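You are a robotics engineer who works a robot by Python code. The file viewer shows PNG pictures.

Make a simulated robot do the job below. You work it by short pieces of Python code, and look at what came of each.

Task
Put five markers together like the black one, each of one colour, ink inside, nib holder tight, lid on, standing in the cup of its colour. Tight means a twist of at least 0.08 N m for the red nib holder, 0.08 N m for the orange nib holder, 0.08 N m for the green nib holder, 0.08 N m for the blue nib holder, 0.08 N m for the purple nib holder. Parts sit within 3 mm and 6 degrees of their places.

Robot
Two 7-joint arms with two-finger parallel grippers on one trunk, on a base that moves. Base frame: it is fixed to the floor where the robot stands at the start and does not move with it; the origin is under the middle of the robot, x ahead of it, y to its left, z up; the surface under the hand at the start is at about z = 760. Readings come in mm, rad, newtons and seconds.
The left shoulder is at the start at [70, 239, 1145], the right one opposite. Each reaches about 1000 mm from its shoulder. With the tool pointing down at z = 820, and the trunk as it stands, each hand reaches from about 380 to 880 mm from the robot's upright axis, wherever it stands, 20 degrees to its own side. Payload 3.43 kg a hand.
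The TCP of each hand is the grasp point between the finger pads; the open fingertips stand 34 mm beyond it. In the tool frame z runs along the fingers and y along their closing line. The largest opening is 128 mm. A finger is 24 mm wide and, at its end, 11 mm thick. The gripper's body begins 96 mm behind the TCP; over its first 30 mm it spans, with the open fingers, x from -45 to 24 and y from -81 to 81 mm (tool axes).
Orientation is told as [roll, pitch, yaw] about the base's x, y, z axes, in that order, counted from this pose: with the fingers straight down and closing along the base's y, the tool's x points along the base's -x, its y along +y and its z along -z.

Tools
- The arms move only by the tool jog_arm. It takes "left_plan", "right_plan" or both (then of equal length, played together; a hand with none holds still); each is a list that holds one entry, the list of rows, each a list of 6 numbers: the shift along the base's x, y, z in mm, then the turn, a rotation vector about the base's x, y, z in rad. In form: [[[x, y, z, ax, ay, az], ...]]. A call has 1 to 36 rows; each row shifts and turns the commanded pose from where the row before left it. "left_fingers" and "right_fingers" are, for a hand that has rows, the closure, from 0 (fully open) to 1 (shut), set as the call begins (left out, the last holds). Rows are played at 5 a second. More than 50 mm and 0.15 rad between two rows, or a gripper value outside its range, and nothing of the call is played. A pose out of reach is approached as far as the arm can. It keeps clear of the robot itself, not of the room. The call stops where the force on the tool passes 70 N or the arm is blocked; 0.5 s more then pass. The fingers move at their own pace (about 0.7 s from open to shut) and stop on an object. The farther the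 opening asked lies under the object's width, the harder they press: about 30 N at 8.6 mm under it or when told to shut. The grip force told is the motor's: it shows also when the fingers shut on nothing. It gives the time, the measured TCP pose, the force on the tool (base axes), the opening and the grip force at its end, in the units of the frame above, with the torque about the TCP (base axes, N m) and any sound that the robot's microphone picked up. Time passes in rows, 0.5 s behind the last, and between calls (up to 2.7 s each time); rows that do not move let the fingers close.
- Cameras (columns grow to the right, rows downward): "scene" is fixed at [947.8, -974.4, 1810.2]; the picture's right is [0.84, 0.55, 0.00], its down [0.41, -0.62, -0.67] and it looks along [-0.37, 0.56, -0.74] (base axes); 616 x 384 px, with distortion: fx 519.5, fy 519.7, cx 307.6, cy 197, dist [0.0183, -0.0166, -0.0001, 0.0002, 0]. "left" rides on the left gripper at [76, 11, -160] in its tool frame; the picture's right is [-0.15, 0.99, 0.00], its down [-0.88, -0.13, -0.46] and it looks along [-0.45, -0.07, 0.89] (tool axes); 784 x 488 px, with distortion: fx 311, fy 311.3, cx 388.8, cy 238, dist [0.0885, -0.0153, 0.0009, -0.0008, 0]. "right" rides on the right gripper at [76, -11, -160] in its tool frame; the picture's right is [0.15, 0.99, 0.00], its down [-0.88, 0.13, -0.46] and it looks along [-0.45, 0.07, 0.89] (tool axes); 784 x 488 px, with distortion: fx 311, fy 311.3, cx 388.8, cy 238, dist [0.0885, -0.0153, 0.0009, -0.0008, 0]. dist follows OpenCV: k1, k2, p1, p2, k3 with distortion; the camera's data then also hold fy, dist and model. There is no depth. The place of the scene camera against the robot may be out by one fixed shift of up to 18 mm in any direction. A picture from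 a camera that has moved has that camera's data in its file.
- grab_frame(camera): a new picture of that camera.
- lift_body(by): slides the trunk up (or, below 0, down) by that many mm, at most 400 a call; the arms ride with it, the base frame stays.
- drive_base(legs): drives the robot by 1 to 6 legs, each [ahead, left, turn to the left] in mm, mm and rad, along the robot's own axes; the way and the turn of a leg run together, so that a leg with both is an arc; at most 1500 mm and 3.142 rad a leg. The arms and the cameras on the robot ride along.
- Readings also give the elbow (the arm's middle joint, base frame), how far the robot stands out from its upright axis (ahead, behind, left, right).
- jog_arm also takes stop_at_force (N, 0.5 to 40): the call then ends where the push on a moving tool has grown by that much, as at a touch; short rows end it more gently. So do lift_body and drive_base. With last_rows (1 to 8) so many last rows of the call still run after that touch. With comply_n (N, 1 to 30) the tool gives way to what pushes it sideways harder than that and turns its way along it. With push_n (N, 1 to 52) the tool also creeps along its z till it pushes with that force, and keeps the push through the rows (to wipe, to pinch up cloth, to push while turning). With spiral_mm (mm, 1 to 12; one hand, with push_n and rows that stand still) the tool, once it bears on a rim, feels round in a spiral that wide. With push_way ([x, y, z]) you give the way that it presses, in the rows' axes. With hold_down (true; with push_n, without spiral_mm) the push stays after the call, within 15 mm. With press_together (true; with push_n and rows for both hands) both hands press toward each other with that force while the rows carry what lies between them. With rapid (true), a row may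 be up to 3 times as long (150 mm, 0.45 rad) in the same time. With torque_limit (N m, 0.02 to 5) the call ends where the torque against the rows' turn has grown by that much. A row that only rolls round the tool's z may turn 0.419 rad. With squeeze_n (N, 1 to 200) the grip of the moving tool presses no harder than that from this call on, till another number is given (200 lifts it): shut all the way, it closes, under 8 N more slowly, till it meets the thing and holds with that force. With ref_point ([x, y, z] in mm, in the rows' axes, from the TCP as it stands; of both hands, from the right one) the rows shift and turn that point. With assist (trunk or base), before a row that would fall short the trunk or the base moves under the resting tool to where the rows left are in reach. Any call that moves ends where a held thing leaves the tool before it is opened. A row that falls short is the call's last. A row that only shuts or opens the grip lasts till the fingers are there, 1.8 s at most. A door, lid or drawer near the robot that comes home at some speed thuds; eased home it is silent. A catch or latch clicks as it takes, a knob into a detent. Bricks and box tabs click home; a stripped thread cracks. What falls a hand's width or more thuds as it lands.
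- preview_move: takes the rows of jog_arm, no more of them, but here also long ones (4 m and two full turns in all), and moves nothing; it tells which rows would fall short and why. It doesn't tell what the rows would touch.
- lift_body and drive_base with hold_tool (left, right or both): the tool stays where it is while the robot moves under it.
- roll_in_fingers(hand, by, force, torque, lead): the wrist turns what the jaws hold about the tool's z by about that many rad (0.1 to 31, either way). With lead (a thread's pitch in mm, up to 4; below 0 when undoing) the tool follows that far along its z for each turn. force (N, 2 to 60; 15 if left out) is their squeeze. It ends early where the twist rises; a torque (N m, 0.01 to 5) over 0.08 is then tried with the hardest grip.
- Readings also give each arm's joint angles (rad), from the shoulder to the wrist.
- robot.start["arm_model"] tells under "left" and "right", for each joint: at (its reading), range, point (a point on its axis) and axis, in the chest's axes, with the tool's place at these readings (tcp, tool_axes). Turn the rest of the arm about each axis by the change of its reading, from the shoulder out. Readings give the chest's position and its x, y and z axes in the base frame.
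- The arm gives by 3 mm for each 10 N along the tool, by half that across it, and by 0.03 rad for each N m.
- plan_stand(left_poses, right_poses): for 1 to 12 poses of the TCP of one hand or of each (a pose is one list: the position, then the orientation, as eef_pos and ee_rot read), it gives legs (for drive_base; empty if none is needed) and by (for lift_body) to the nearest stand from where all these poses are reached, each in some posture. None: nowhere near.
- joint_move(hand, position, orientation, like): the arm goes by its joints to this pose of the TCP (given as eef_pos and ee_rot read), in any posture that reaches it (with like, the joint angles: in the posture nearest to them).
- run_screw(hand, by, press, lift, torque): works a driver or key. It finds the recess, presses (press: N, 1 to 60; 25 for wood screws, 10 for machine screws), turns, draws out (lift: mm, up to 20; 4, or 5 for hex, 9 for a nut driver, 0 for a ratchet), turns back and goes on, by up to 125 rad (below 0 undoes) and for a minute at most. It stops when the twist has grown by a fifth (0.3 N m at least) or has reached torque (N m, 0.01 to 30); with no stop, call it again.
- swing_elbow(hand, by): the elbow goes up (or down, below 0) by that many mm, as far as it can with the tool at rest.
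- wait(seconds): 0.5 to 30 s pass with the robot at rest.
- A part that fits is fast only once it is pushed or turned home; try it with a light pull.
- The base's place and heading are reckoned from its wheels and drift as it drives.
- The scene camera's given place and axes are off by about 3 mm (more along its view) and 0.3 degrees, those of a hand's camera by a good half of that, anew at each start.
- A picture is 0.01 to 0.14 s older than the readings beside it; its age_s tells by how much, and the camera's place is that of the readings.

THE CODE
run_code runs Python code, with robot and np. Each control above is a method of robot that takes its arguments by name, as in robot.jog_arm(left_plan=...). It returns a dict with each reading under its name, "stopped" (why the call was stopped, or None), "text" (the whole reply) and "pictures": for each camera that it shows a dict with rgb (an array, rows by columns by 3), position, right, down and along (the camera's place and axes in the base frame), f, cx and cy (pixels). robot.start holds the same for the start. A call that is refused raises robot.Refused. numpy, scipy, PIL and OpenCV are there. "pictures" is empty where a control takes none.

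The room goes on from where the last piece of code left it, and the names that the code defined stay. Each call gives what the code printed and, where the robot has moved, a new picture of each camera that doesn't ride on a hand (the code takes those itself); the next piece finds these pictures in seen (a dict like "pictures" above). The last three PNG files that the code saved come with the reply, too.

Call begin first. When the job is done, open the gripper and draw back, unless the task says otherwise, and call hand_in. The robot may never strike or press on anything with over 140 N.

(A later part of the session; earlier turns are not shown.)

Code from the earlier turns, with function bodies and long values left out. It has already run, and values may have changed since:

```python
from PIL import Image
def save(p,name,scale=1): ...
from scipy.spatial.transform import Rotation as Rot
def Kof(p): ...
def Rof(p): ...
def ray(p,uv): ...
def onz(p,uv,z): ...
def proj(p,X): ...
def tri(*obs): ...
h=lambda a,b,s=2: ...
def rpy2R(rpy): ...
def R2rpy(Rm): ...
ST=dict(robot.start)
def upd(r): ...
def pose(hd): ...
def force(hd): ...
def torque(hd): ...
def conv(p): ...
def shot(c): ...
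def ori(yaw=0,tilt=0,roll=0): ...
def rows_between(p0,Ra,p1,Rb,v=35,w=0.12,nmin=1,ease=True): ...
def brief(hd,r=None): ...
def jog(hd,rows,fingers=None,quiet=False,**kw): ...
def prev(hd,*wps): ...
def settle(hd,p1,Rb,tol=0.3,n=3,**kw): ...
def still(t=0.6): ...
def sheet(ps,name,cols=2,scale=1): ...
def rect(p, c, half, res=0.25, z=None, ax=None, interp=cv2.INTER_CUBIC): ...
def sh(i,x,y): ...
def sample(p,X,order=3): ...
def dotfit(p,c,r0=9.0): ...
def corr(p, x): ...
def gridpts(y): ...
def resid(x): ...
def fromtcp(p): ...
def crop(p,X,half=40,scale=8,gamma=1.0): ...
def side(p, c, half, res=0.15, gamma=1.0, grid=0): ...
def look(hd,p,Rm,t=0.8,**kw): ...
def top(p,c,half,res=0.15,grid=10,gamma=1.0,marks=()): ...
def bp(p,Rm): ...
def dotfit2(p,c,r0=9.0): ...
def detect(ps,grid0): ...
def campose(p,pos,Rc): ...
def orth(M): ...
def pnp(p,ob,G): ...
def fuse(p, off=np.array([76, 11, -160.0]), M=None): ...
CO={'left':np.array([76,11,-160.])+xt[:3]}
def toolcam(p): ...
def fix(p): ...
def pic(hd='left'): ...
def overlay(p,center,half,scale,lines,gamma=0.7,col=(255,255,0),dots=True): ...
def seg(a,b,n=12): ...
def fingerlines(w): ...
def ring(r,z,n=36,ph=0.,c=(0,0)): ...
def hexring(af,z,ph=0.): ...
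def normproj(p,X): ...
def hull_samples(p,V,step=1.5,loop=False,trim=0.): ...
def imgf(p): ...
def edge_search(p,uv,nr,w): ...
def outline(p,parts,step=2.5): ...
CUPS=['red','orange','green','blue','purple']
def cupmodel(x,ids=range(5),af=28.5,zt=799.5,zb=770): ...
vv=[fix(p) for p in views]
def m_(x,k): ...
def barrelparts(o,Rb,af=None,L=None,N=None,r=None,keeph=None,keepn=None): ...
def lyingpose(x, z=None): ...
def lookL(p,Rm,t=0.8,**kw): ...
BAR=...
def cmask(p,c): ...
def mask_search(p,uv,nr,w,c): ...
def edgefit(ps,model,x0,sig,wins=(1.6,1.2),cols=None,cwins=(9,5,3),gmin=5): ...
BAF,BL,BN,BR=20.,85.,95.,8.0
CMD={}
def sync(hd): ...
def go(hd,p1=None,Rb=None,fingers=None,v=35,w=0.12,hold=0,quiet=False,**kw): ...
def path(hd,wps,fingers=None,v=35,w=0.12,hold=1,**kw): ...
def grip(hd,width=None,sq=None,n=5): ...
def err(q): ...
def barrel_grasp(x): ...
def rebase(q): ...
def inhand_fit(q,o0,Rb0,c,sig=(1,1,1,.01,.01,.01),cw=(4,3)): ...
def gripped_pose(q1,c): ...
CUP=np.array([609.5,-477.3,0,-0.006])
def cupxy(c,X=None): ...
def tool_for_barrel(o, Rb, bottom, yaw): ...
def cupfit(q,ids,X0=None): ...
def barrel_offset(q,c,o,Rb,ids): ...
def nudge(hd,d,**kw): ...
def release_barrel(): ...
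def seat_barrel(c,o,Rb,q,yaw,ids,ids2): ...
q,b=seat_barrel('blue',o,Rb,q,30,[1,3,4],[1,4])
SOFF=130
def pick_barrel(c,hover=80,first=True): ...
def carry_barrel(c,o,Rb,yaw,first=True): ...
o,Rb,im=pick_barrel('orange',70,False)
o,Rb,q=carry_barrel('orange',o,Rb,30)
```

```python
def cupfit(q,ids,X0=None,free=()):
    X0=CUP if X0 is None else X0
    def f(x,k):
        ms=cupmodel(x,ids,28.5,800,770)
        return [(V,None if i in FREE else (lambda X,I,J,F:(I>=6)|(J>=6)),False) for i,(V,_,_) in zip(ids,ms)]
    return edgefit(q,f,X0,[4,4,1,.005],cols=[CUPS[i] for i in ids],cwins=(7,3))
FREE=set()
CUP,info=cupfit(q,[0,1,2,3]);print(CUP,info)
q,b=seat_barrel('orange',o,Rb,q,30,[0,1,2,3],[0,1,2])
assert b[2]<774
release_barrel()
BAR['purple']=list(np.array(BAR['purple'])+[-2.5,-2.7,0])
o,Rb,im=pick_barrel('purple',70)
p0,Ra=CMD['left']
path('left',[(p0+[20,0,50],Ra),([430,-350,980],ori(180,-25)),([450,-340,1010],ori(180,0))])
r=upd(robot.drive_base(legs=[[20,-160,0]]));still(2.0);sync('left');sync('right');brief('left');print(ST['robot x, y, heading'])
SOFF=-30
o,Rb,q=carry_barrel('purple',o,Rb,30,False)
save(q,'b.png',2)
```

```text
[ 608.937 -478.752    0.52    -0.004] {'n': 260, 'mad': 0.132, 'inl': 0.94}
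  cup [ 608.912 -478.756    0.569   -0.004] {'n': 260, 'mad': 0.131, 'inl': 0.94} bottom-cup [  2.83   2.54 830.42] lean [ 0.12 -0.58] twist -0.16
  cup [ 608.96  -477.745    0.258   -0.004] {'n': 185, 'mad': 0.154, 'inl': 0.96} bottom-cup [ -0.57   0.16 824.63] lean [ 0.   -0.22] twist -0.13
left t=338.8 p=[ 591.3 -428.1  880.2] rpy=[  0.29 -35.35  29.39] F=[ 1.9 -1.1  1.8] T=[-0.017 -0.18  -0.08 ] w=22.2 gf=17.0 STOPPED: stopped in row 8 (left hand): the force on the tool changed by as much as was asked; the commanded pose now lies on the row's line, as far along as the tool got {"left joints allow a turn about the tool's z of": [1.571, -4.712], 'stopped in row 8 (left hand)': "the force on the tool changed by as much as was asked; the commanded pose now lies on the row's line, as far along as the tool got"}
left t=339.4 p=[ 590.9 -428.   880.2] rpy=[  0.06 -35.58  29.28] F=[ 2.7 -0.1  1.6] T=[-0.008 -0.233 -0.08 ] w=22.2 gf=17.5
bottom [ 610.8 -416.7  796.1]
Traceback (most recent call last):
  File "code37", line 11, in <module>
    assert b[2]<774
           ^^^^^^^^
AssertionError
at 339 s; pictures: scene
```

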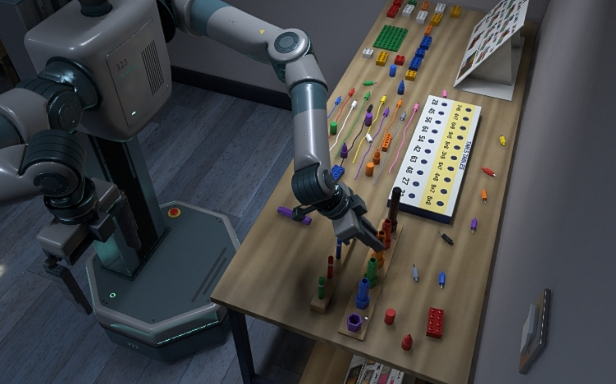

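```python
nudge('left',[1.3,0.2,0],hold=2)
r=nudge('left',[0,0,-12],v=2,stop_at_force=6,hold=2)
F=force('left');print(F,ST.get('left_mean force'))
if not r['stopped']:
    r=nudge('left',[0.3*F[0]*(abs(F[0])>1.2),0.3*F[1]*(abs(F[1])>1.2),-15],v=2,stop_at_force=6)
still();brief('left');q=pic();print(q['tcp']+q['Rt']@o)
Image.fromarray(crop(q,(389,200),(100,80),5,0.7)).save('a.png')
```

```text
left t=340.3 p=[ 591.3 -428.3  880.3] rpy=[  0.4  -35.18  29.16] F=[ 2.5 -0.1  1.6] T=[ 0.04  -0.151 -0.05 ] w=22.2 gf=17.2 {'left_mean force': [1.22, 0.13, 1.37], 'right_mean force': [0.2, 0.48, 0.0], "left joints allow a turn about the tool's z of": [1.571, -4.712]}
left t=341.6 p=[ 591.6 -428.3  880.3] rpy=[  0.46 -35.01  29.16] F=[1.2 0.  2.4] T=[-0.003 -0.112 -0.03 ] w=22.2 gf=17.2 STOPPED: stopped in row 4 (left hand): the force on the tool changed by as much as was asked; the commanded pose now lies on the row's line, as far along as the tool got {"left joints allow a turn about the tool's z of": [1.571, -4.712], 'stopped in row 4 (left hand)': "the force on the tool changed by as much as was asked; the commanded pose now lies on the row's line, as far along as the tool got"}
[1.236 0.048 2.4  ] [1.22, 0.13, 1.37]
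left t=342.2 p=[ 591.4 -428.   880.3] rpy=[  0.29 -35.24  29.28] F=[ 2.2 -1.4  0.8] T=[-0.042 -0.104 -0.02 ] w=22.2 gf=17.3
[ 610.886 -416.876  795.405]
at 342 s; pictures: scene, a.png
```

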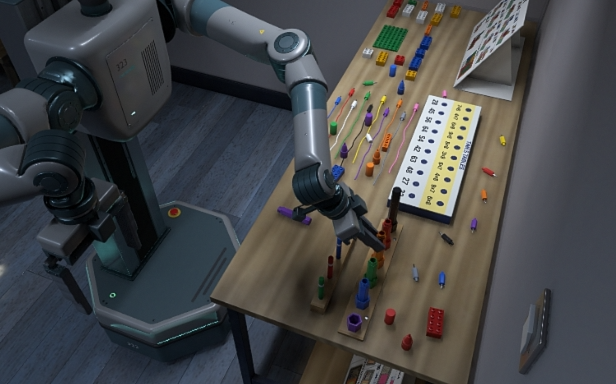

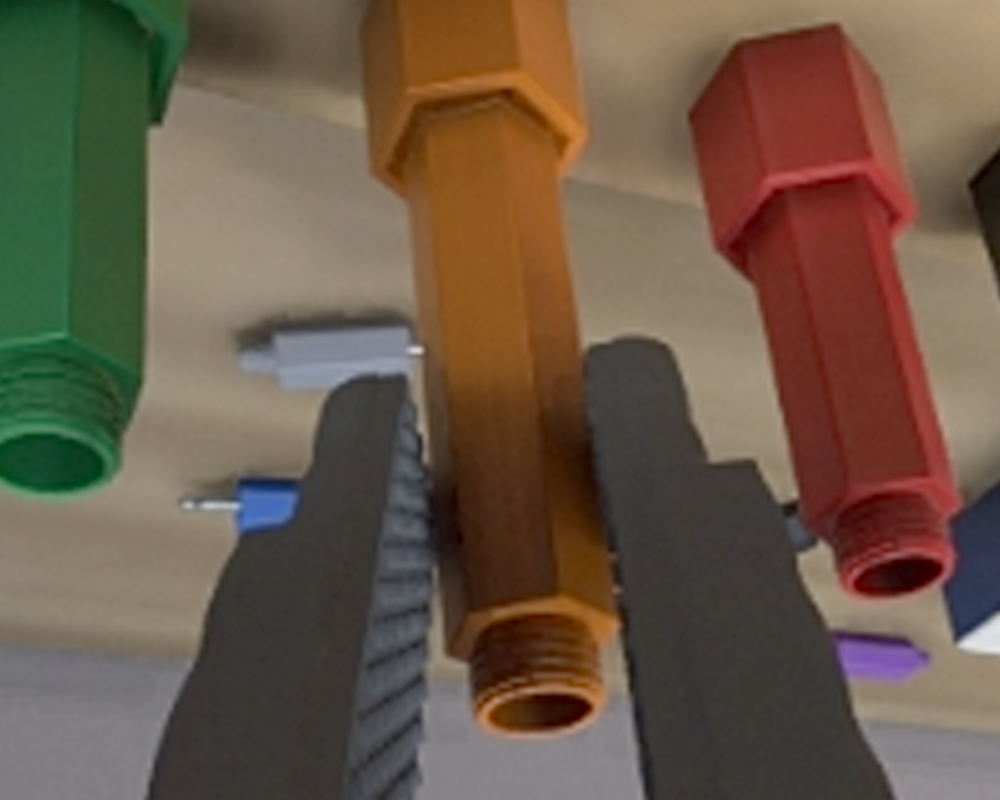

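```python
nudge('left',[0,0,3],hold=1,quiet=True)
nudge('left',[1.1,0.1,0],hold=2);q=pic();print(q['tcp']+q['Rt']@o)
r=nudge('left',[0,0,-15],v=2,stop_at_force=6,hold=3)
q=pic();print(q['tcp']+q['Rt']@o)
Image.fromarray(crop(q,(389,190),(100,80),5,0.7)).save('a.png')
```

```text
left t=343.6 p=[ 591.3 -428.3  884.1] rpy=[  0.52 -35.01  29.22] F=[-0.5  0.2  0.4] T=[ 0.    0.   -0.02] w=22.2 gf=17.0 {'left_mean force': [-0.15, -0.26, -0.6], 'right_mean force': [-0.27, -0.42, 0.23], "left joints allow a turn about the tool's z of": [1.571, -4.712]}
[ 610.237 -416.612  799.362]
left t=345.2 p=[ 591.1 -429.2  882.4] rpy=[  0.74 -35.07  29.05] F=[-1.3  0.5  1.1] T=[0.032 0.106 0.03 ] w=22.2 gf=16.6 STOPPED: stopped in row 5 (left hand): the force on the tool changed by as much as was asked; the commanded pose now lies on the row's line, as far along as the tool got {"left joints allow a turn about the tool's z of": [1.571, -4.712], 'stopped in row 5 (left hand)': "the force on the tool changed by as much as was asked; the commanded pose now lies on the row's line, as far along as the tool got"}
[ 610.424 -417.202  796.578]
at 345 s; pictures: scene, a.png
```

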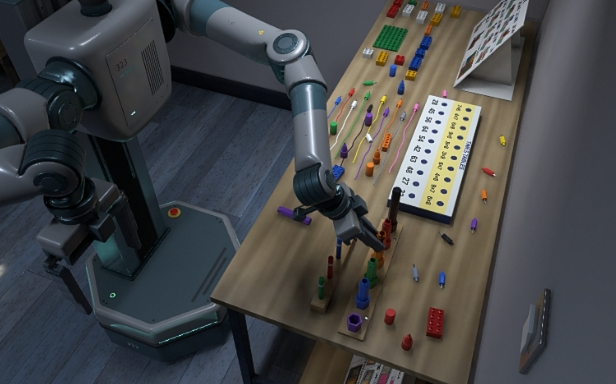

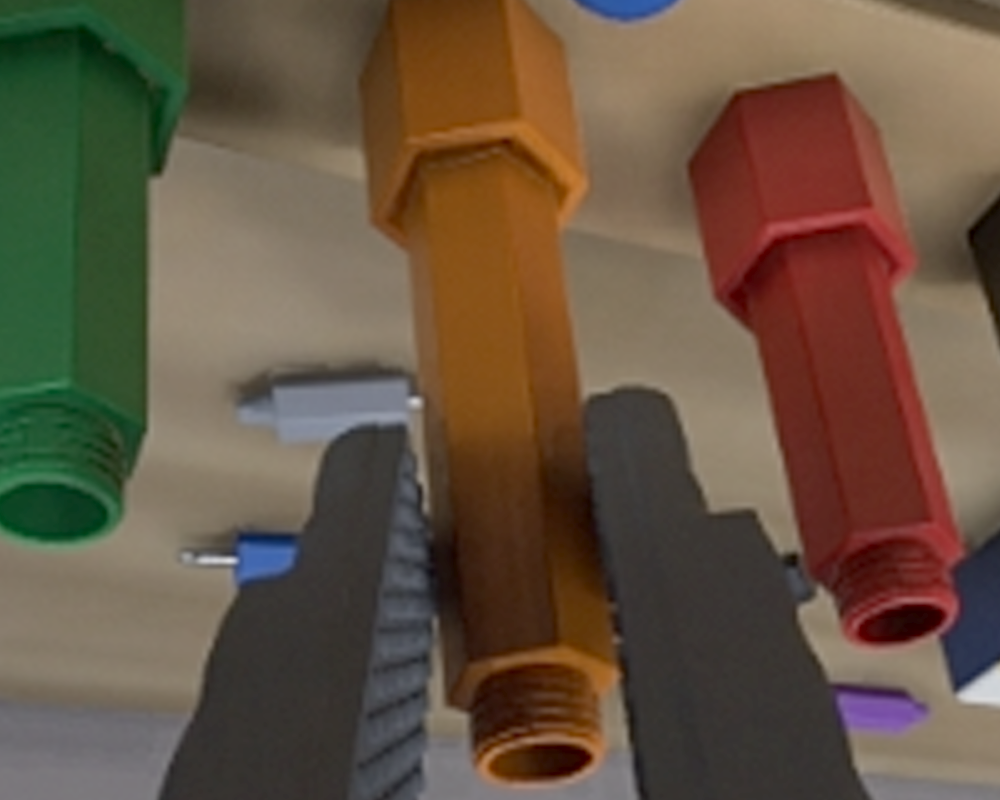

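```python
nudge('left',[0,0,3],hold=1,quiet=True)
nudge('left',[-0.6,0.35,0],hold=2);q=pic();print(q['tcp']+q['Rt']@o)
r=nudge('left',[0,0,-15],v=1.5,stop_at_force=9,hold=3)
q=pic();print(q['tcp']+q['Rt']@o)
Image.fromarray(crop(q,(389,170),(70,60),7,0.7)).save('a.png')
```

```text
left t=346.5 p=[ 592.1 -429.9  882.6] rpy=[  0.17 -34.95  29.39] F=[ 0.3  0.4 -0.8] T=[-0.015  0.024 -0.02 ] w=22.2 gf=16.4 {'left_mean force': [-0.04, 0.07, -0.09], 'right_mean force': [0.18, 0.24, -0.54], "left joints allow a turn about the tool's z of": [1.571, -4.712]}
[ 611.351 -417.769  798.123]
left t=348.4 p=[ 591.  -429.5  880.9] rpy=[  0.34 -34.84  29.34] F=[-1.3  0.5  2.1] T=[0.046 0.072 0.02 ] w=22.2 gf=16.3 STOPPED: stopped in row 7 (left hand): the force on the tool changed by as much as was asked; the commanded pose now lies on the row's line, as far along as the tool got {"left joints allow a turn about the tool's z of": [1.571, -4.712], 'stopped in row 7 (left hand)': "the force on the tool changed by as much as was asked; the commanded pose now lies on the row's line, as far along as the tool got"}
[ 610.503 -417.682  795.657]
at 348 s; pictures: scene, a.png
```

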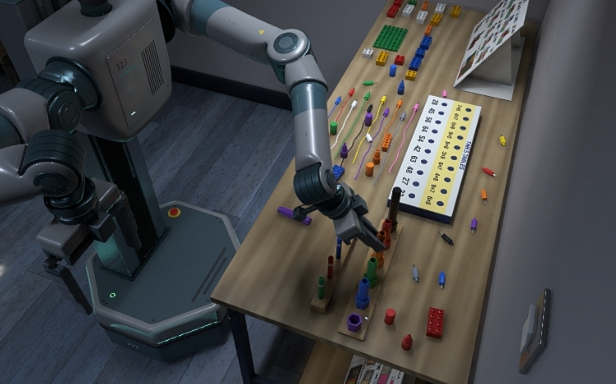

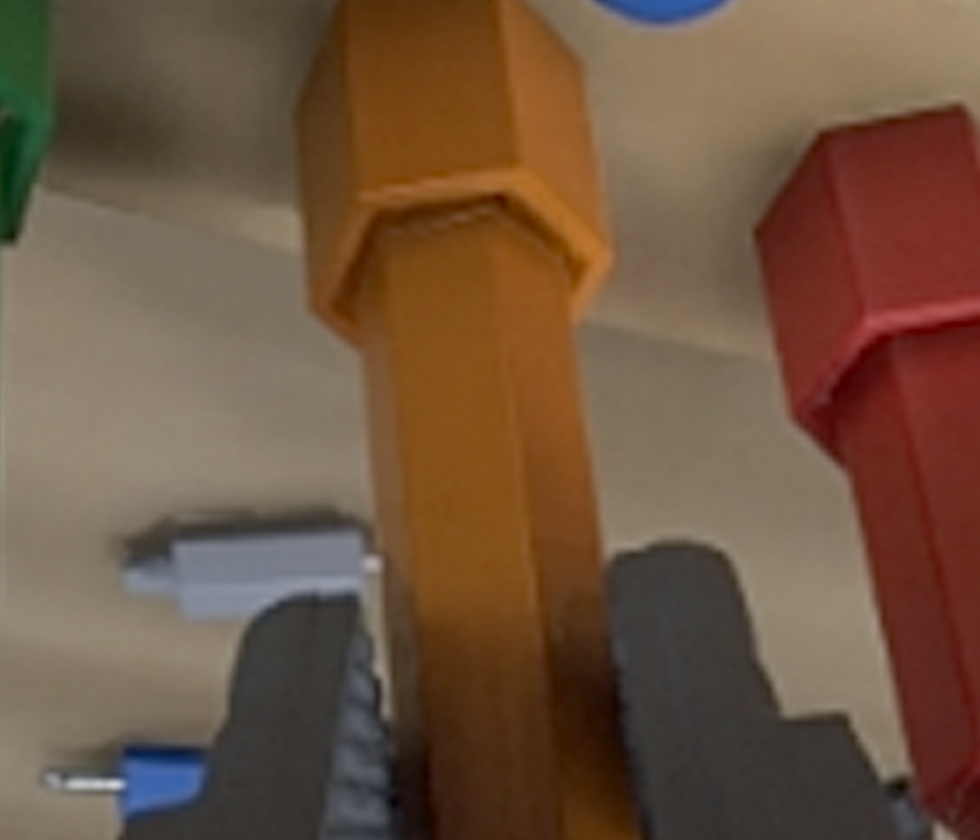

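```python
nudge('left',[0,0,32],v=6,hold=2);still();q=pic()
pt=toolcam(q)
def hexlines(o,Rb):
    A=hexring(BAF,1.5)@Rb.T+o;B=hexring(BAF,BL)@Rb.T+o
    return [seg(A[i],B[i],22) for i in range(6)]+[seg(B[i],B[(i+1)%6],6) for i in range(6)]
def vis_lines(o,Rb,cam):
    A=hexring(BAF,1.5)@Rb.T+o;B=hexring(BAF,BL)@Rb.T+o;ax=Rb[:,2];out=[]
    v=cam-o;v-=ax*(v@ax);v/=np.linalg.norm(v)
    for i in range(6):
        if (A[i]-o)@v>-3: out.append(seg(A[i],B[i],22))
    return out
Image.fromarray(np.hstack([overlay(pt,(389,205),(35,75),6,vis_lines(o,Rb@Rot.from_euler('z',tw,degrees=True).as_matrix(),CO['left'])) for tw in (0,8,-8)]+[crop(q,(389,205),(35,75),6,0.7)])).save('a.png')
```

```text
left t=350.2 p=[ 592.4 -428.7  912.6] rpy=[  0.23 -34.89  29.39] F=[1.  0.2 0.2] T=[0.031 0.004 0.   ] w=22.2 gf=17.1 {'left_mean force': [-0.02, 0.14, 0.38], 'right_mean force': [0.13, -0.05, -0.03], "left joints allow a turn about the tool's z of": [1.571, -4.712]}
at 351 s; pictures: scene, a.png
```

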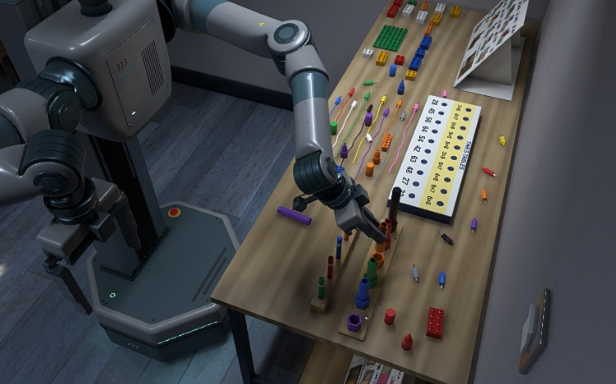

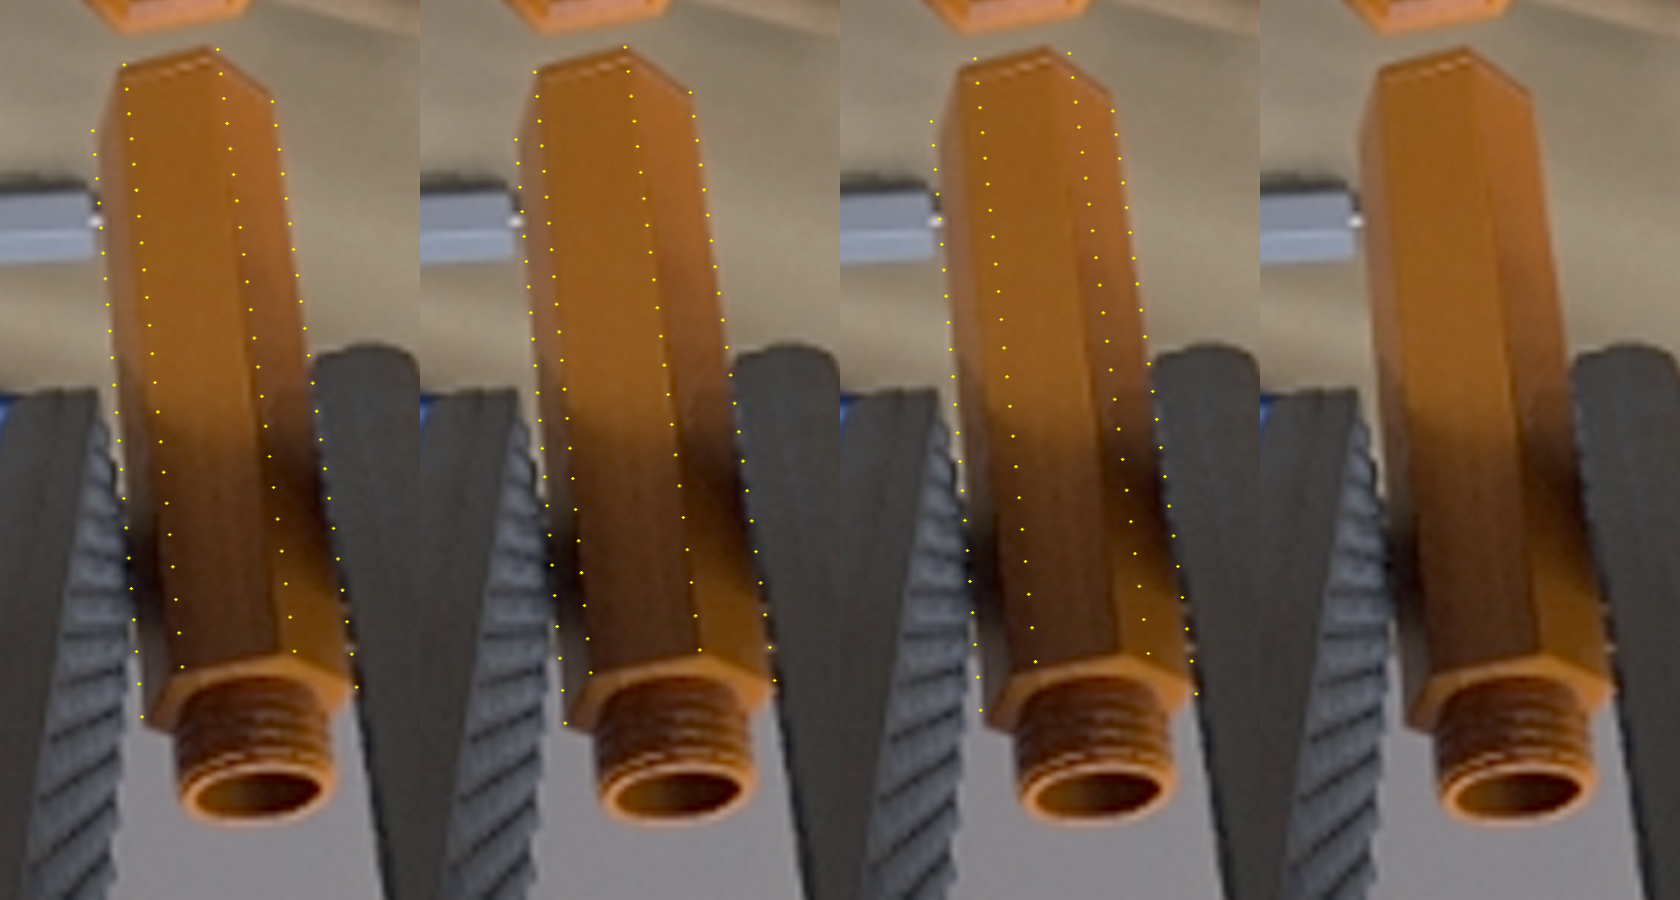

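```python
def inhand_fit2(q,o0,Rb0,c,tw0=None):
    pt=toolcam(q)
    def pose_(x):
        Rb=Rb0@Rot.from_rotvec([x[3],x[4],0]).as_matrix()@Rot.from_euler('z',x[5]).as_matrix()
        piv=np.array([0,0,65.]);return o0+Rb0@(piv+x[:3])-Rb@piv,Rb
    def f(x,k):
        o,Rb=pose_(x);A=hexring(BAF,4)@Rb.T+o;B=hexring(BAF,BL-1)@Rb.T+o
        return barrelparts(o,Rb,keeph=lambda L:(L[:,2]<45))+[(np.array([A[i],B[i]]),None,True) for i in inner]
    best=None
    for tw in ([-12,-6,0,6,12] if tw0 is None else [tw0]):
        o,Rb=pose_([0,0,0,0,0,np.radians(tw)]);v=CO['left']-o;v-=Rb[:,2]*(v@Rb[:,2]);v/=np.linalg.norm(v)
        inner=np.argsort(-(hexring(BAF,0)@Rb.T@v))[:2]
        x,info=edgefit(pt,f,[0,0,0,0,0,np.radians(tw)],(.5,.3,.3,.004,.01,.15),wins=(2,1.5,1.2),gmin=2.5)
        sc=info['n']*info['inl']
        if best is None or sc>best[0]: best=(sc,x,info,inner)
    sc,x,info,inner=best
    return pose_(x),x,info,overlay(pt,(389,205),(35,75),6,outline(pt,f(x,0)))
(o2,Rb2),x,info,im=inhand_fit2(q,o,Rb,'orange');print(x[:3],np.degrees(x[3:]),info)
Image.fromarray(im).save('a.png')
o,Rb=o2,Rb2
X,d=barrel_offset(q,'orange',o,Rb,[0,1,2,3])
rebase(q);pt_,Rt_=tool_for_barrel(o,Rb,cupxy('orange',X)+[0,0,826],30)
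go('left',pt_,Rt_,v=8,w=0.05,hold=1,stop_at_force=5);still();q=pic()
(o,Rb),x,info,im=inhand_fit2(q,o,Rb,'orange',0);print(x[:3],np.degrees(x[3:]),info)
X,d=barrel_offset(q,'orange',o,Rb,[0,1,2,3])
nudge('left',[-0.7*d[0]+0.7,-0.7*d[1]+0.3,-(d[2]-806)],v=5,hold=1,quiet=True)
r=nudge('left',[0,0,-37],v=2.5,stop_at_force=7,quiet=True);still();brief('left');q=pic();print(q['tcp']+q['Rt']@o)
Image.fromarray(crop(q,(389,200),(100,80),5,0.7)).save('b.png')
```

```text
[-0.02   0.024  0.   ] [-0.017 -0.004  6.968] {'n': 362, 'mad': 0.254, 'inl': 0.85}
  cup [ 608.939 -478.694    0.249   -0.005] {'n': 263, 'mad': 0.128, 'inl': 0.9} bottom-cup [  2.18   0.67 827.04] lean [-0.13 -0.  ] twist 6.86
left t=352.1 p=[ 587.2 -426.5  910.7] rpy=[  0.46 -35.01  22.57] F=[ 0.2  1.1 -0.6] T=[ 0.002 -0.041  0.01 ] w=22.2 gf=17.6 {"left joints allow a turn about the tool's z of": [1.571, -4.712]}
[ 0.044  0.03  -0.018] [ 0.009 -0.009  0.156] {'n': 362, 'mad': 0.225, 'inl': 0.86}
  cup [ 608.879 -478.356    0.087   -0.004] {'n': 246, 'mad': 0.132, 'inl': 0.97} bottom-cup [ -1.63   0.75 825.92] lean [-0.04 -0.18] twist 0.23
left t=358.6 p=[ 590.  -427.3  854.1] rpy=[  0.23 -34.84  22.8 ] F=[-0.2  0.1 -0.3] T=[ 0.039 -0.008  0.02 ] w=21.8 gf=17.3
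[ 610.885 -417.816  769.374]
at 359 s; pictures: scene, a.png, b.png
```

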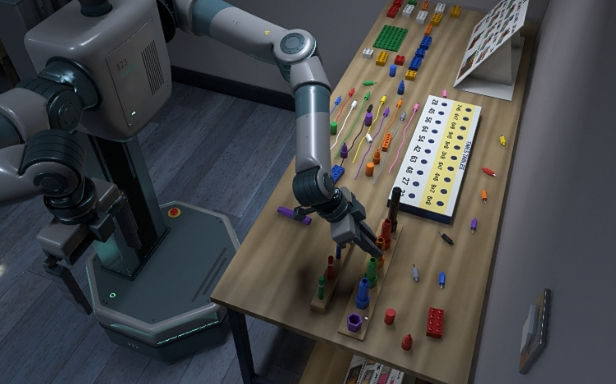

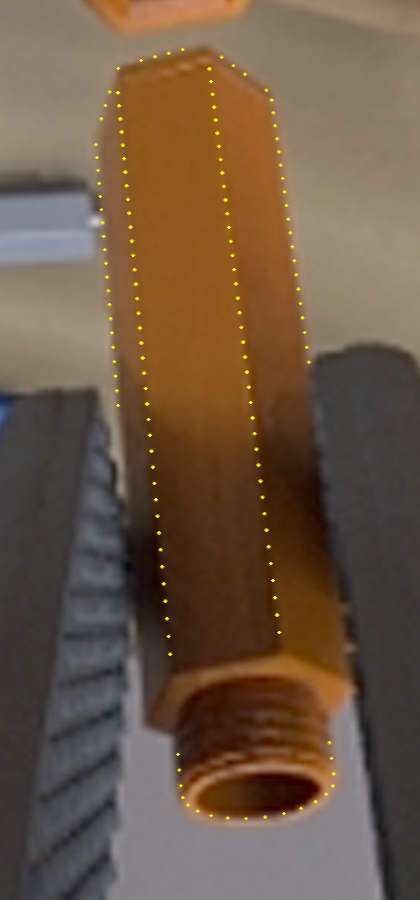

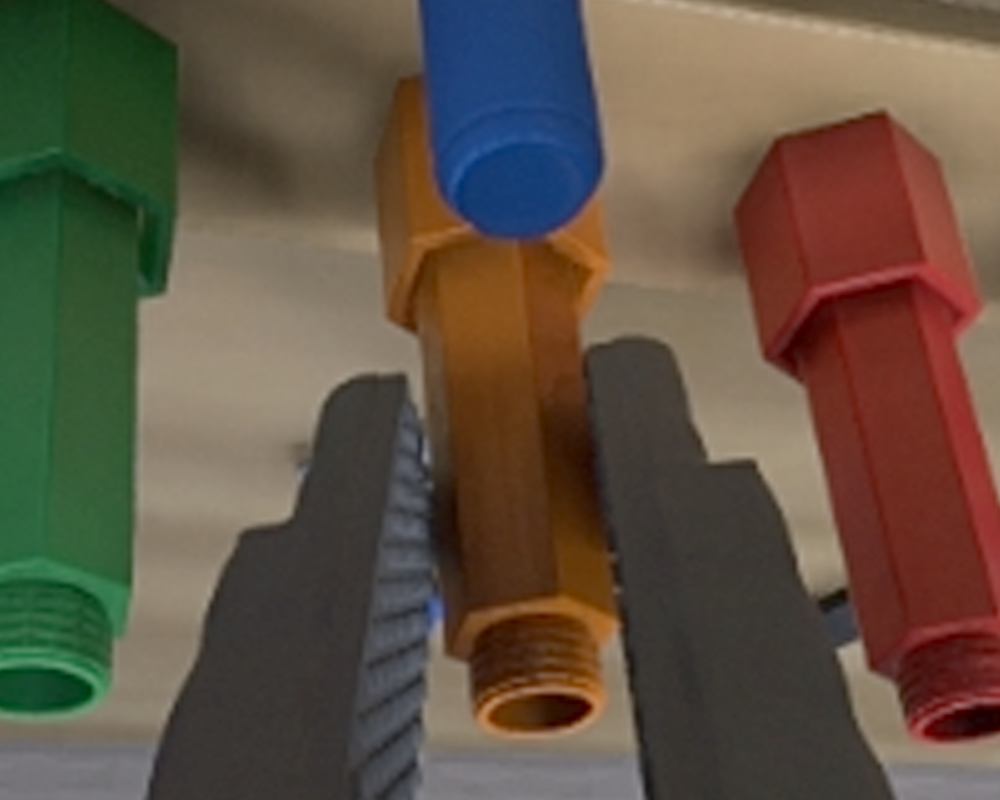

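```python
release_barrel()
BAR['purple']=list(np.array(BAR['purple'])+[-2.5,-2.7,0])
o,Rb,im=pick_barrel('purple',70)
oP,RbP=o.copy(),Rb.copy()
p0,Ra=CMD['left']
path('left',[(p0+[20,0,50],Ra),([430,-350,980],ori(180,-25)),([450,-340,1010],ori(180,0))])
r=upd(robot.drive_base(legs=[[20,-160,0]]));still(2.0);sync('left');sync('right');brief('left');print(ST['robot x, y, heading'])
SOFF=-30
o,Rb,q=carry_barrel('purple',o,Rb,30,False)
(o,Rb),x,info,im=inhand_fit2(q,oP,RbP,'purple');print(x[:3],np.degrees(x[3:]),info)
save(q,'b.png',2);Image.fromarray(im).save('a.png')
```

```text
left t=359.8 p=[ 590. -427.  854.] rpy=[  0.29 -34.84  22.69] F=[-1.1 -0.5 -0.8] T=[-0.033 -0.013 -0.01 ] w=34.1 gf=0.1
  fused-cmd [-1.45  0.07 -0.38] [-0.16 -0.11 -0.11]
[ 365.964 -349.981   -0.106] [ 366.885 -349.454   -0.113] {'n': 162, 'mad': 0.23, 'inl': 0.95}
left t=379.4 p=[ 327.  -345.5  792.7] rpy=[ -0.23  54.89 173.67] F=[0.5 0.3 0. ] T=[-0.008  0.012  0.02 ] w=22.1 gf=17.6
inhand [29.64   0.152 81.829] [-0.083 -0.276 -0.422] [-0.268 -0.05   0.003] {'n': 115, 'mad': 0.097, 'inl': 0.97}
left t=388.5 p=[ 470.6 -502.2 1009.9] rpy=[  -0.11   -0.29 -179.79] F=[ 0.9  0.2 -0.7] T=[0.036 0.023 0.01 ] w=22.1 gf=17.3
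[-50.8, -497.8, 0.205]
  fused-cmd [-2.22  0.03  0.51] [-0.02  0.32  0.01]
inhand [ 0.013  0.056 -0.262] [-0.145  0.001 -0.007] {'n': 115, 'mad': 0.144, 'inl': 0.98}
[ 0.136  0.06  -0.173] [-0.03   0.175  0.334] {'n': 355, 'mad': 0.215, 'inl': 0.88}
at 401 s; pictures: scene, b.png, a.png
```

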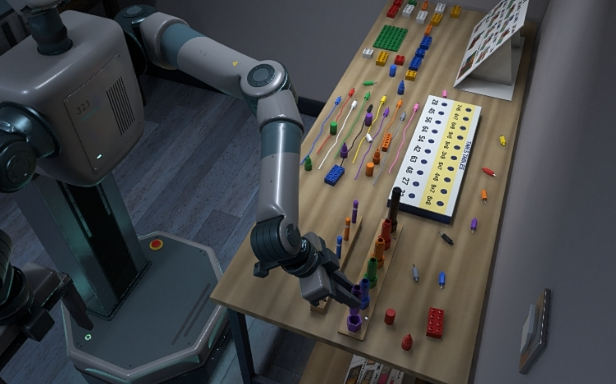

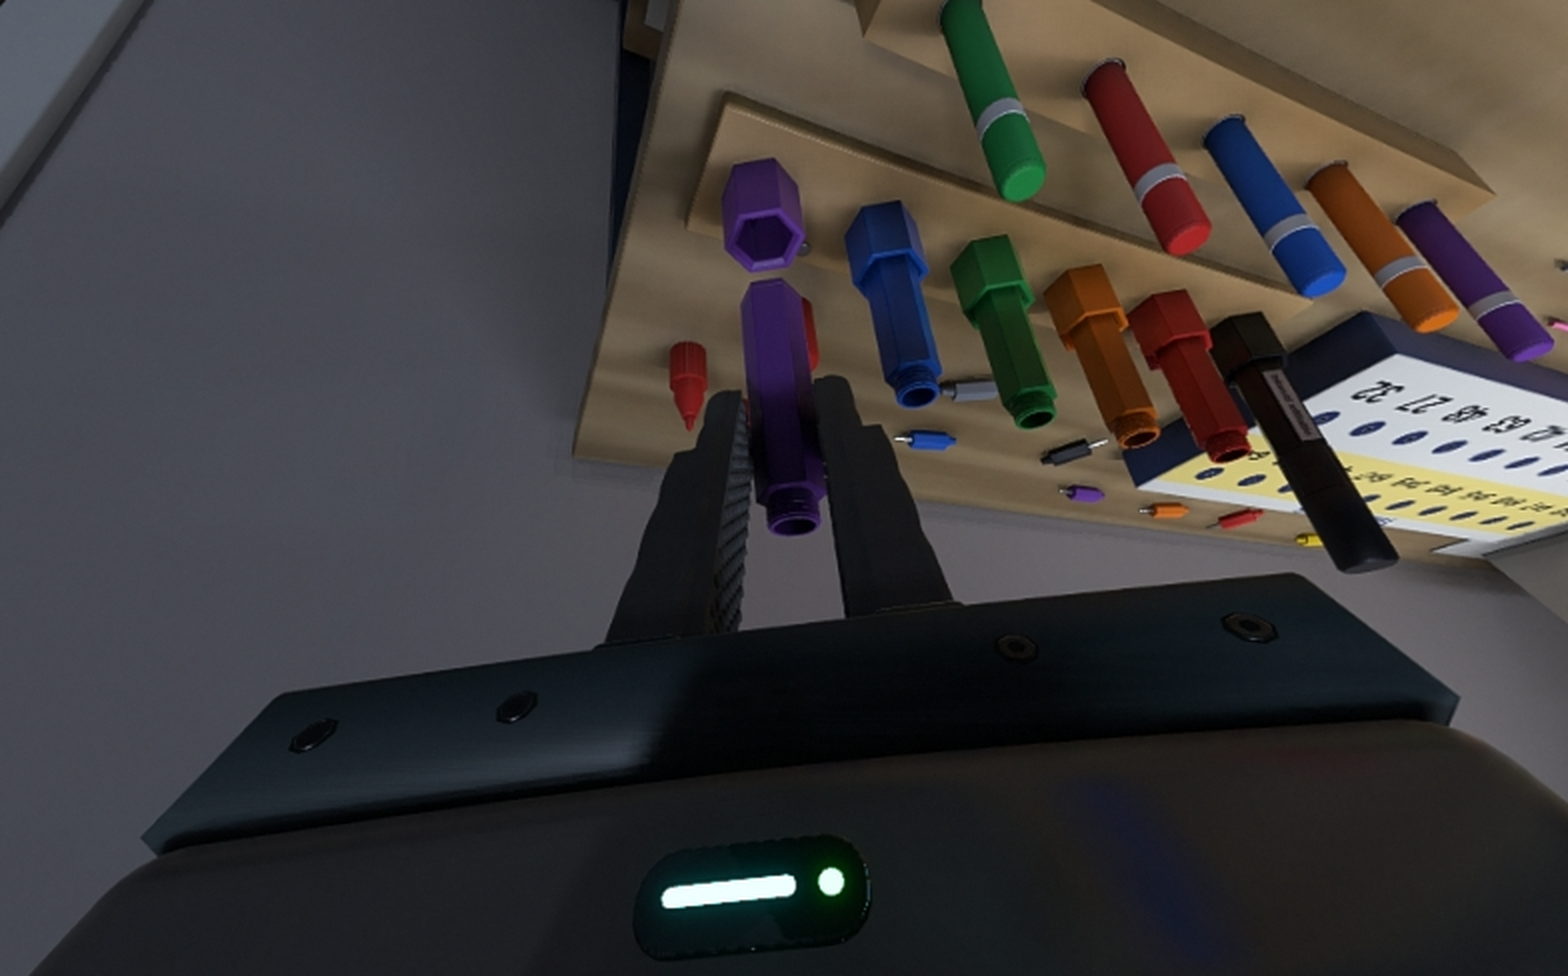

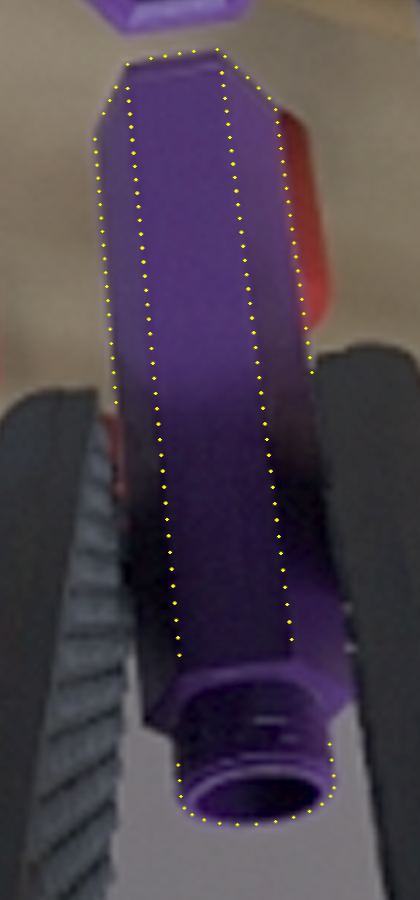

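```python
CUP,info=cupfit(q,[2,3,4]);print(CUP,info)
q,b=seat_barrel('purple',o,Rb,q,30,[2,3,4],[2,3,4])
assert b[2]<774
release_barrel()
path('left',[([480,-480,1020],ori(0,0))],fingers=0)
r=upd(robot.drive_base(legs=[[115,10,0]]));still(2.0);sync('left');sync('right');brief('left');print(ST['robot x, y, heading'])
D=[]
for p_,y in (([575,-450,960],0),([565,-450,965],90),([560,-450,965],180)):
    path('left',[(p_,ori(y,0))]);still();D.append(pic())
save(D[0],'a.png',2);save(D[2],'b.png',2)
```

```text
[ 608.531 -477.54     0.791   -0.007] {'n': 165, 'mad': 0.124, 'inl': 0.93}
  cup [ 608.53  -477.592    0.911   -0.008] {'n': 165, 'mad': 0.119, 'inl': 0.93} bottom-cup [ -1.84  -1.23 831.83] lean [0.21 0.16] twist 0.55
  cup [ 609.818 -478.69     0.669   -0.007] {'n': 171, 'mad': 0.129, 'inl': 0.89} bottom-cup [  0.16   0.45 824.53] lean [-0.22  0.06] twist -0.02
left t=407.8 p=[ 590.3 -608.5  854.2] rpy=[ -0.11 -35.18  29.16] F=[0.9 0.  1.1] T=[ 0.028 -0.108 -0.02 ] w=22.1 gf=17.3
bottom [ 609.5 -597.2  769.5]
left t=408.9 p=[ 589.2 -609.3  853.1] rpy=[ -0.   -35.18  29.16] F=[ 0.8 -0.8  0.3] T=[0. 0. 0.] w=34.3 gf=0.0
left t=419.8 p=[ 595.1 -470.8 1019. ] rpy=[-0.23 -0.06  0.  ] F=[ 0.2  0.3 -0.5] T=[ 0.006 -0.022  0.01 ] w=127.8 gf=0.0
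[57.4, -464.5, 0.206]
at 431 s; pictures: scene, a.png, b.png
```

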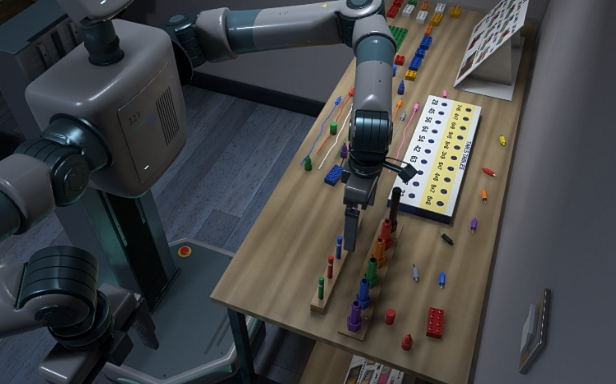

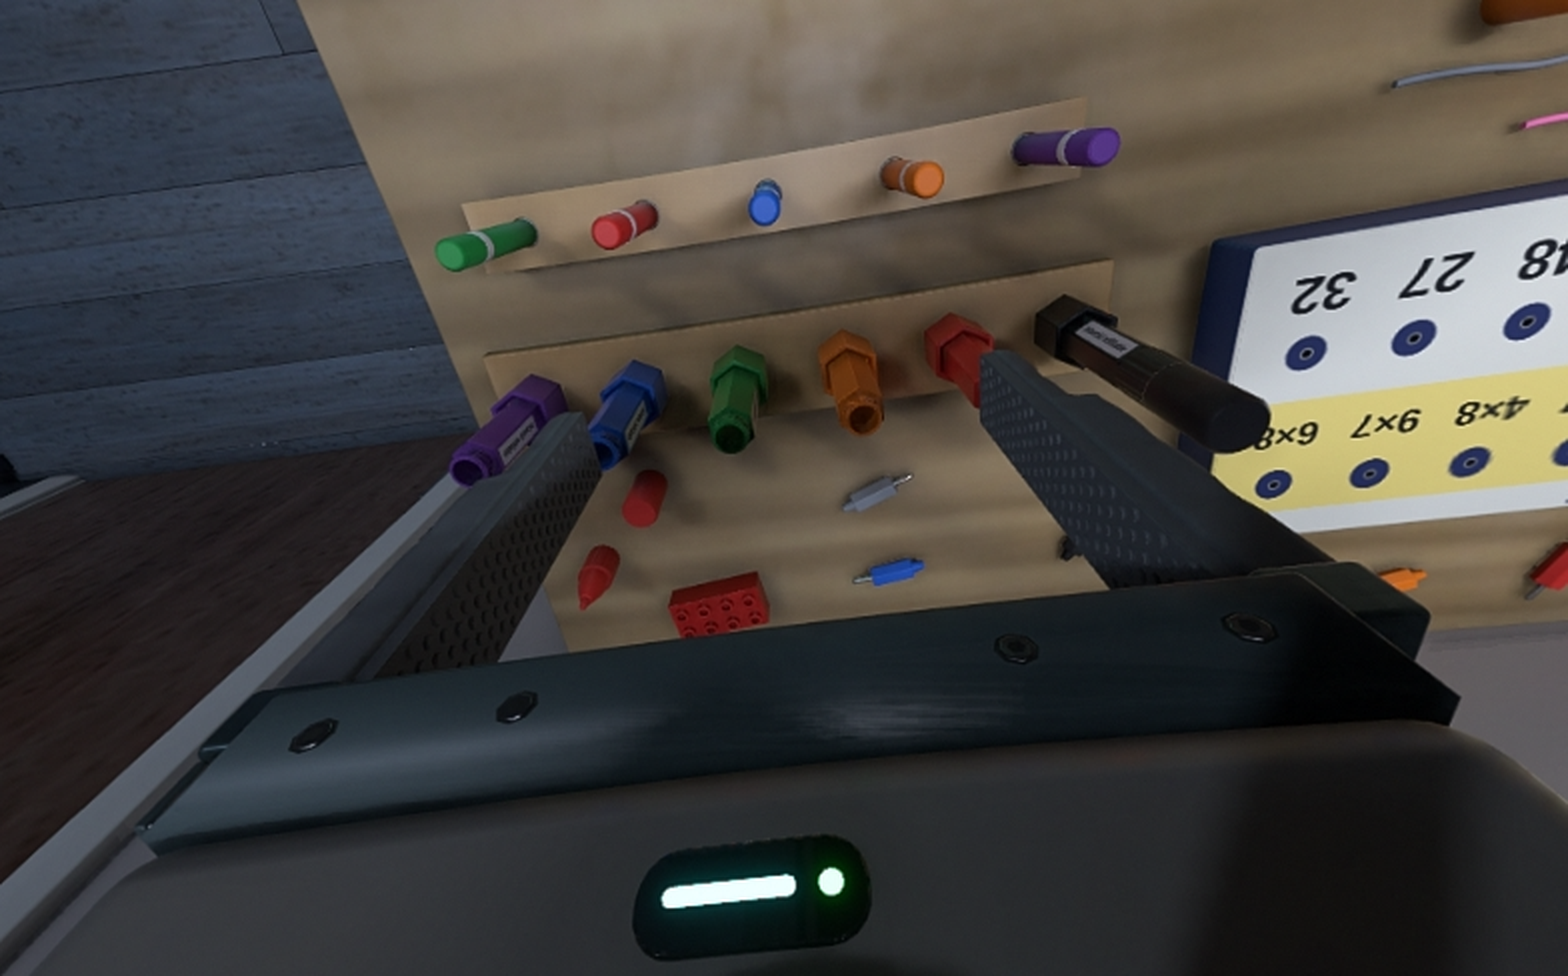

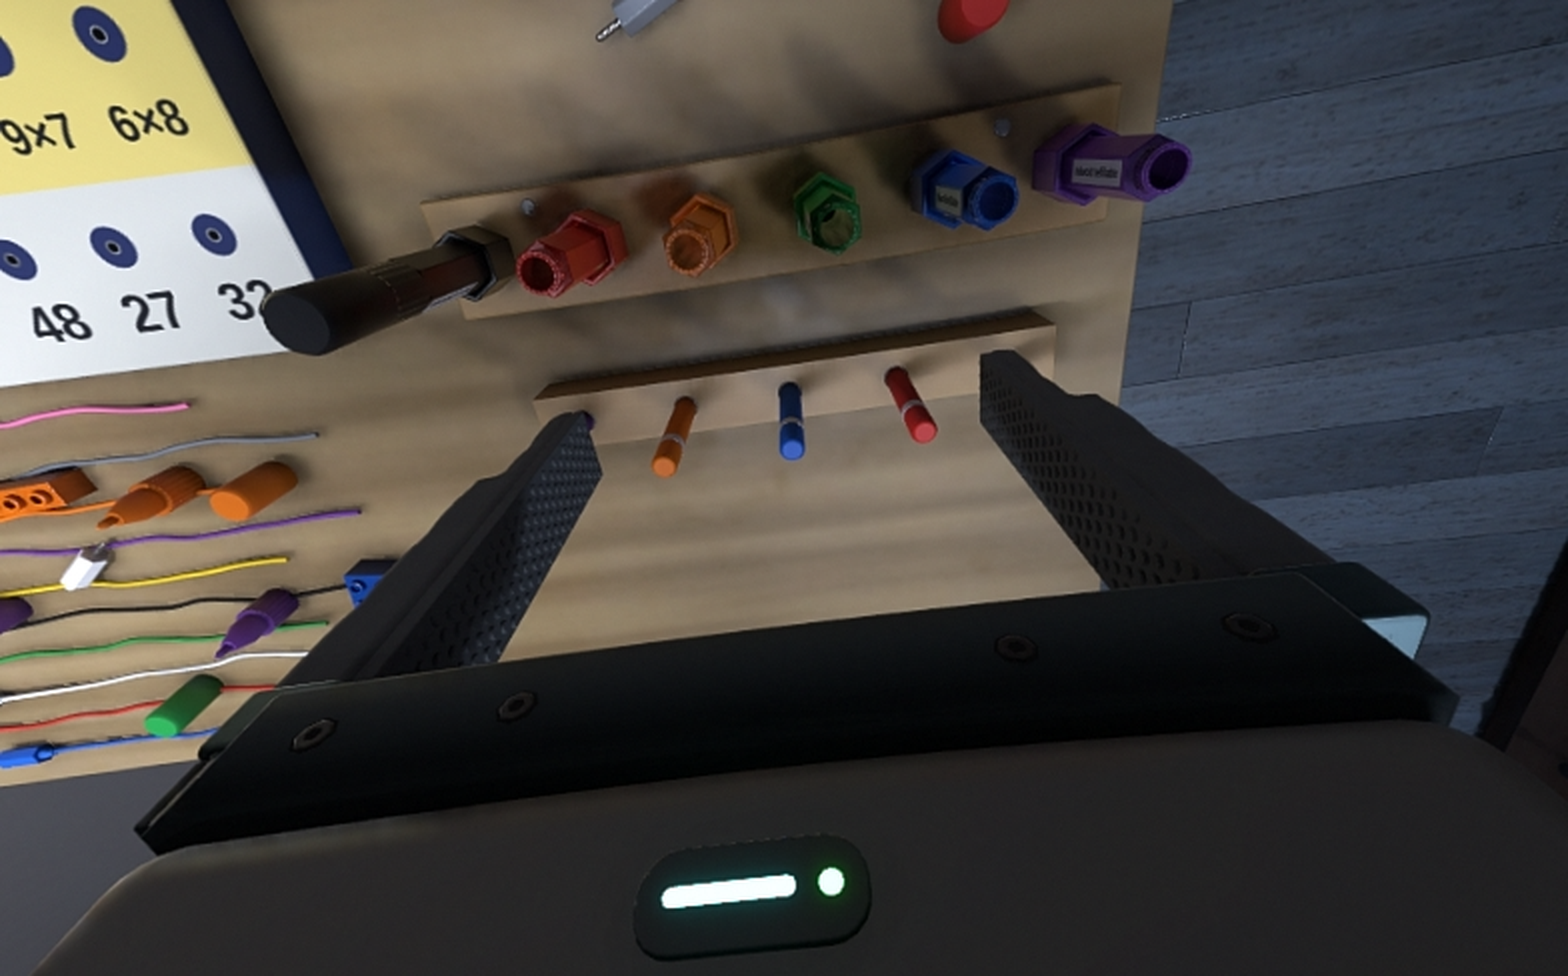

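```python
INKS=['purple','orange','blue','red','green']
def lean(a,b): return Rot.from_rotvec([-b,a,0]).as_matrix()   # a,b: lean toward +n,+s
def inkparts(top,Rl,r=5.5,zlo=-78,keep=None):
    V=np.vstack([ring(r-1.2,0,24),ring(r,-1.8,24),ring(r,zlo,24)])@Rl.T+top
    def k(X,I,J,F):
        z=((X-top)@Rl)[:,2];kk=z>zlo+1
        return kk if keep is None else kk&keep(z)
    return [(V,k,False)]
INK={c:np.array([519.3+0*i,-327.5-60*i,866.]) for i,c in enumerate(INKS)}
for c in INKS:
    ps=[D[0],D[1],D[2]] if c in('orange','blue','red') else [D[0],vv[0]]
    f=lambda x,k:inkparts(x[:3],lean(x[3],x[4]),x[5])
    x,info=edgefit(ps,f,np.r_[INK[c],0,0,5.5],[3,3,2,.02,.02,.5],cols=c,cwins=(5,3));print(c,x,info);INK[c]=x[:3]
def standparts(top,Rl,keephex=True):
    Rb=Rl@Rot.from_euler('z',CUP[3]).as_matrix();o=top-Rb[:,2]*BN
    V=np.vstack([hexring(BAF,34),hexring(BAF,BL),ring(BR,BN-0.5,24),ring(BR-0.6,BN,24)])@Rb.T+o
    def k(X,I,J,F):
        return ((I<6)&(J>=6)&(J<12))|((J<6)&(I>=6)&(I<12))|((I>=12)&(J>=12))|((I>=6)&(I<12)&(J>=6)&(J<12))
    return [(V,k,False)]
TOP={}
ims=[]
for c in CUPS:
    ps=[D[0],D[1],D[2]] if c in('orange','green') else [D[1],D[2]] if c in('red',) else [D[2],D[0]]
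    f=lambda x,k:standparts(x[:3],lean(x[3],x[4]))+[(ring(x[5],0,24)+x[:3],None,True)]
    x,info=edgefit(ps,f,np.r_[cupxy(c)[:2],865,0,0,6.3],[2,2,2,.005,.005,.7],wins=(2.5,1.6,1.2));print(c,x,info);TOP[c]=x[:3]
    ims.append(overlay(D[2],x[:3],(24,24),7,outline(D[2],f(x,0))))
Image.fromarray(np.hstack(ims)).save('a.png')
Image.fromarray(np.hstack([overlay(D[0],INK[c]-[0,0,30],(32,24),5,outline(D[0],inkparts(INK[c],np.eye(3)))) for c in INKS])).save('b.png')
```

```text
purple [ 519.75  -324.903  865.473   -0.      -0.004    5.435] {'n': 122, 'mad': 0.418, 'inl': 0.55}
orange [ 518.585 -387.119  867.547    0.001    0.002    5.879] {'n': 135, 'mad': 0.145, 'inl': 0.87}
blue [ 518.36  -447.417  868.273   -0.005    0.002    5.842] {'n': 105, 'mad': 0.143, 'inl': 0.78}
red [ 517.95  -507.433  868.455   -0.      -0.       5.901] {'n': 111, 'mad': 0.156, 'inl': 0.75}
green [ 518.559 -569.931  865.453   -0.001    0.005    5.487] {'n': 115, 'mad': 0.467, 'inl': 0.56}
red [ 608.405 -357.501  864.906   -0.      -0.001    6.54 ] {'n': 134, 'mad': 0.371, 'inl': 0.66}
orange [ 608.234 -418.016  865.305    0.001   -0.       6.606] {'n': 196, 'mad': 0.287, 'inl': 0.71}
green [ 608.12  -478.061  865.628    0.001    0.       6.703] {'n': 186, 'mad': 0.307, 'inl': 0.7}
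blue [ 607.449 -538.195  865.474    0.       0.002    6.544] {'n': 128, 'mad': 0.202, 'inl': 0.86}
purple [ 607.229 -598.367  865.049   -0.       0.001    6.487] {'n': 169, 'mad': 0.234, 'inl': 0.72}
at 431 s; pictures: a.png, b.png
```

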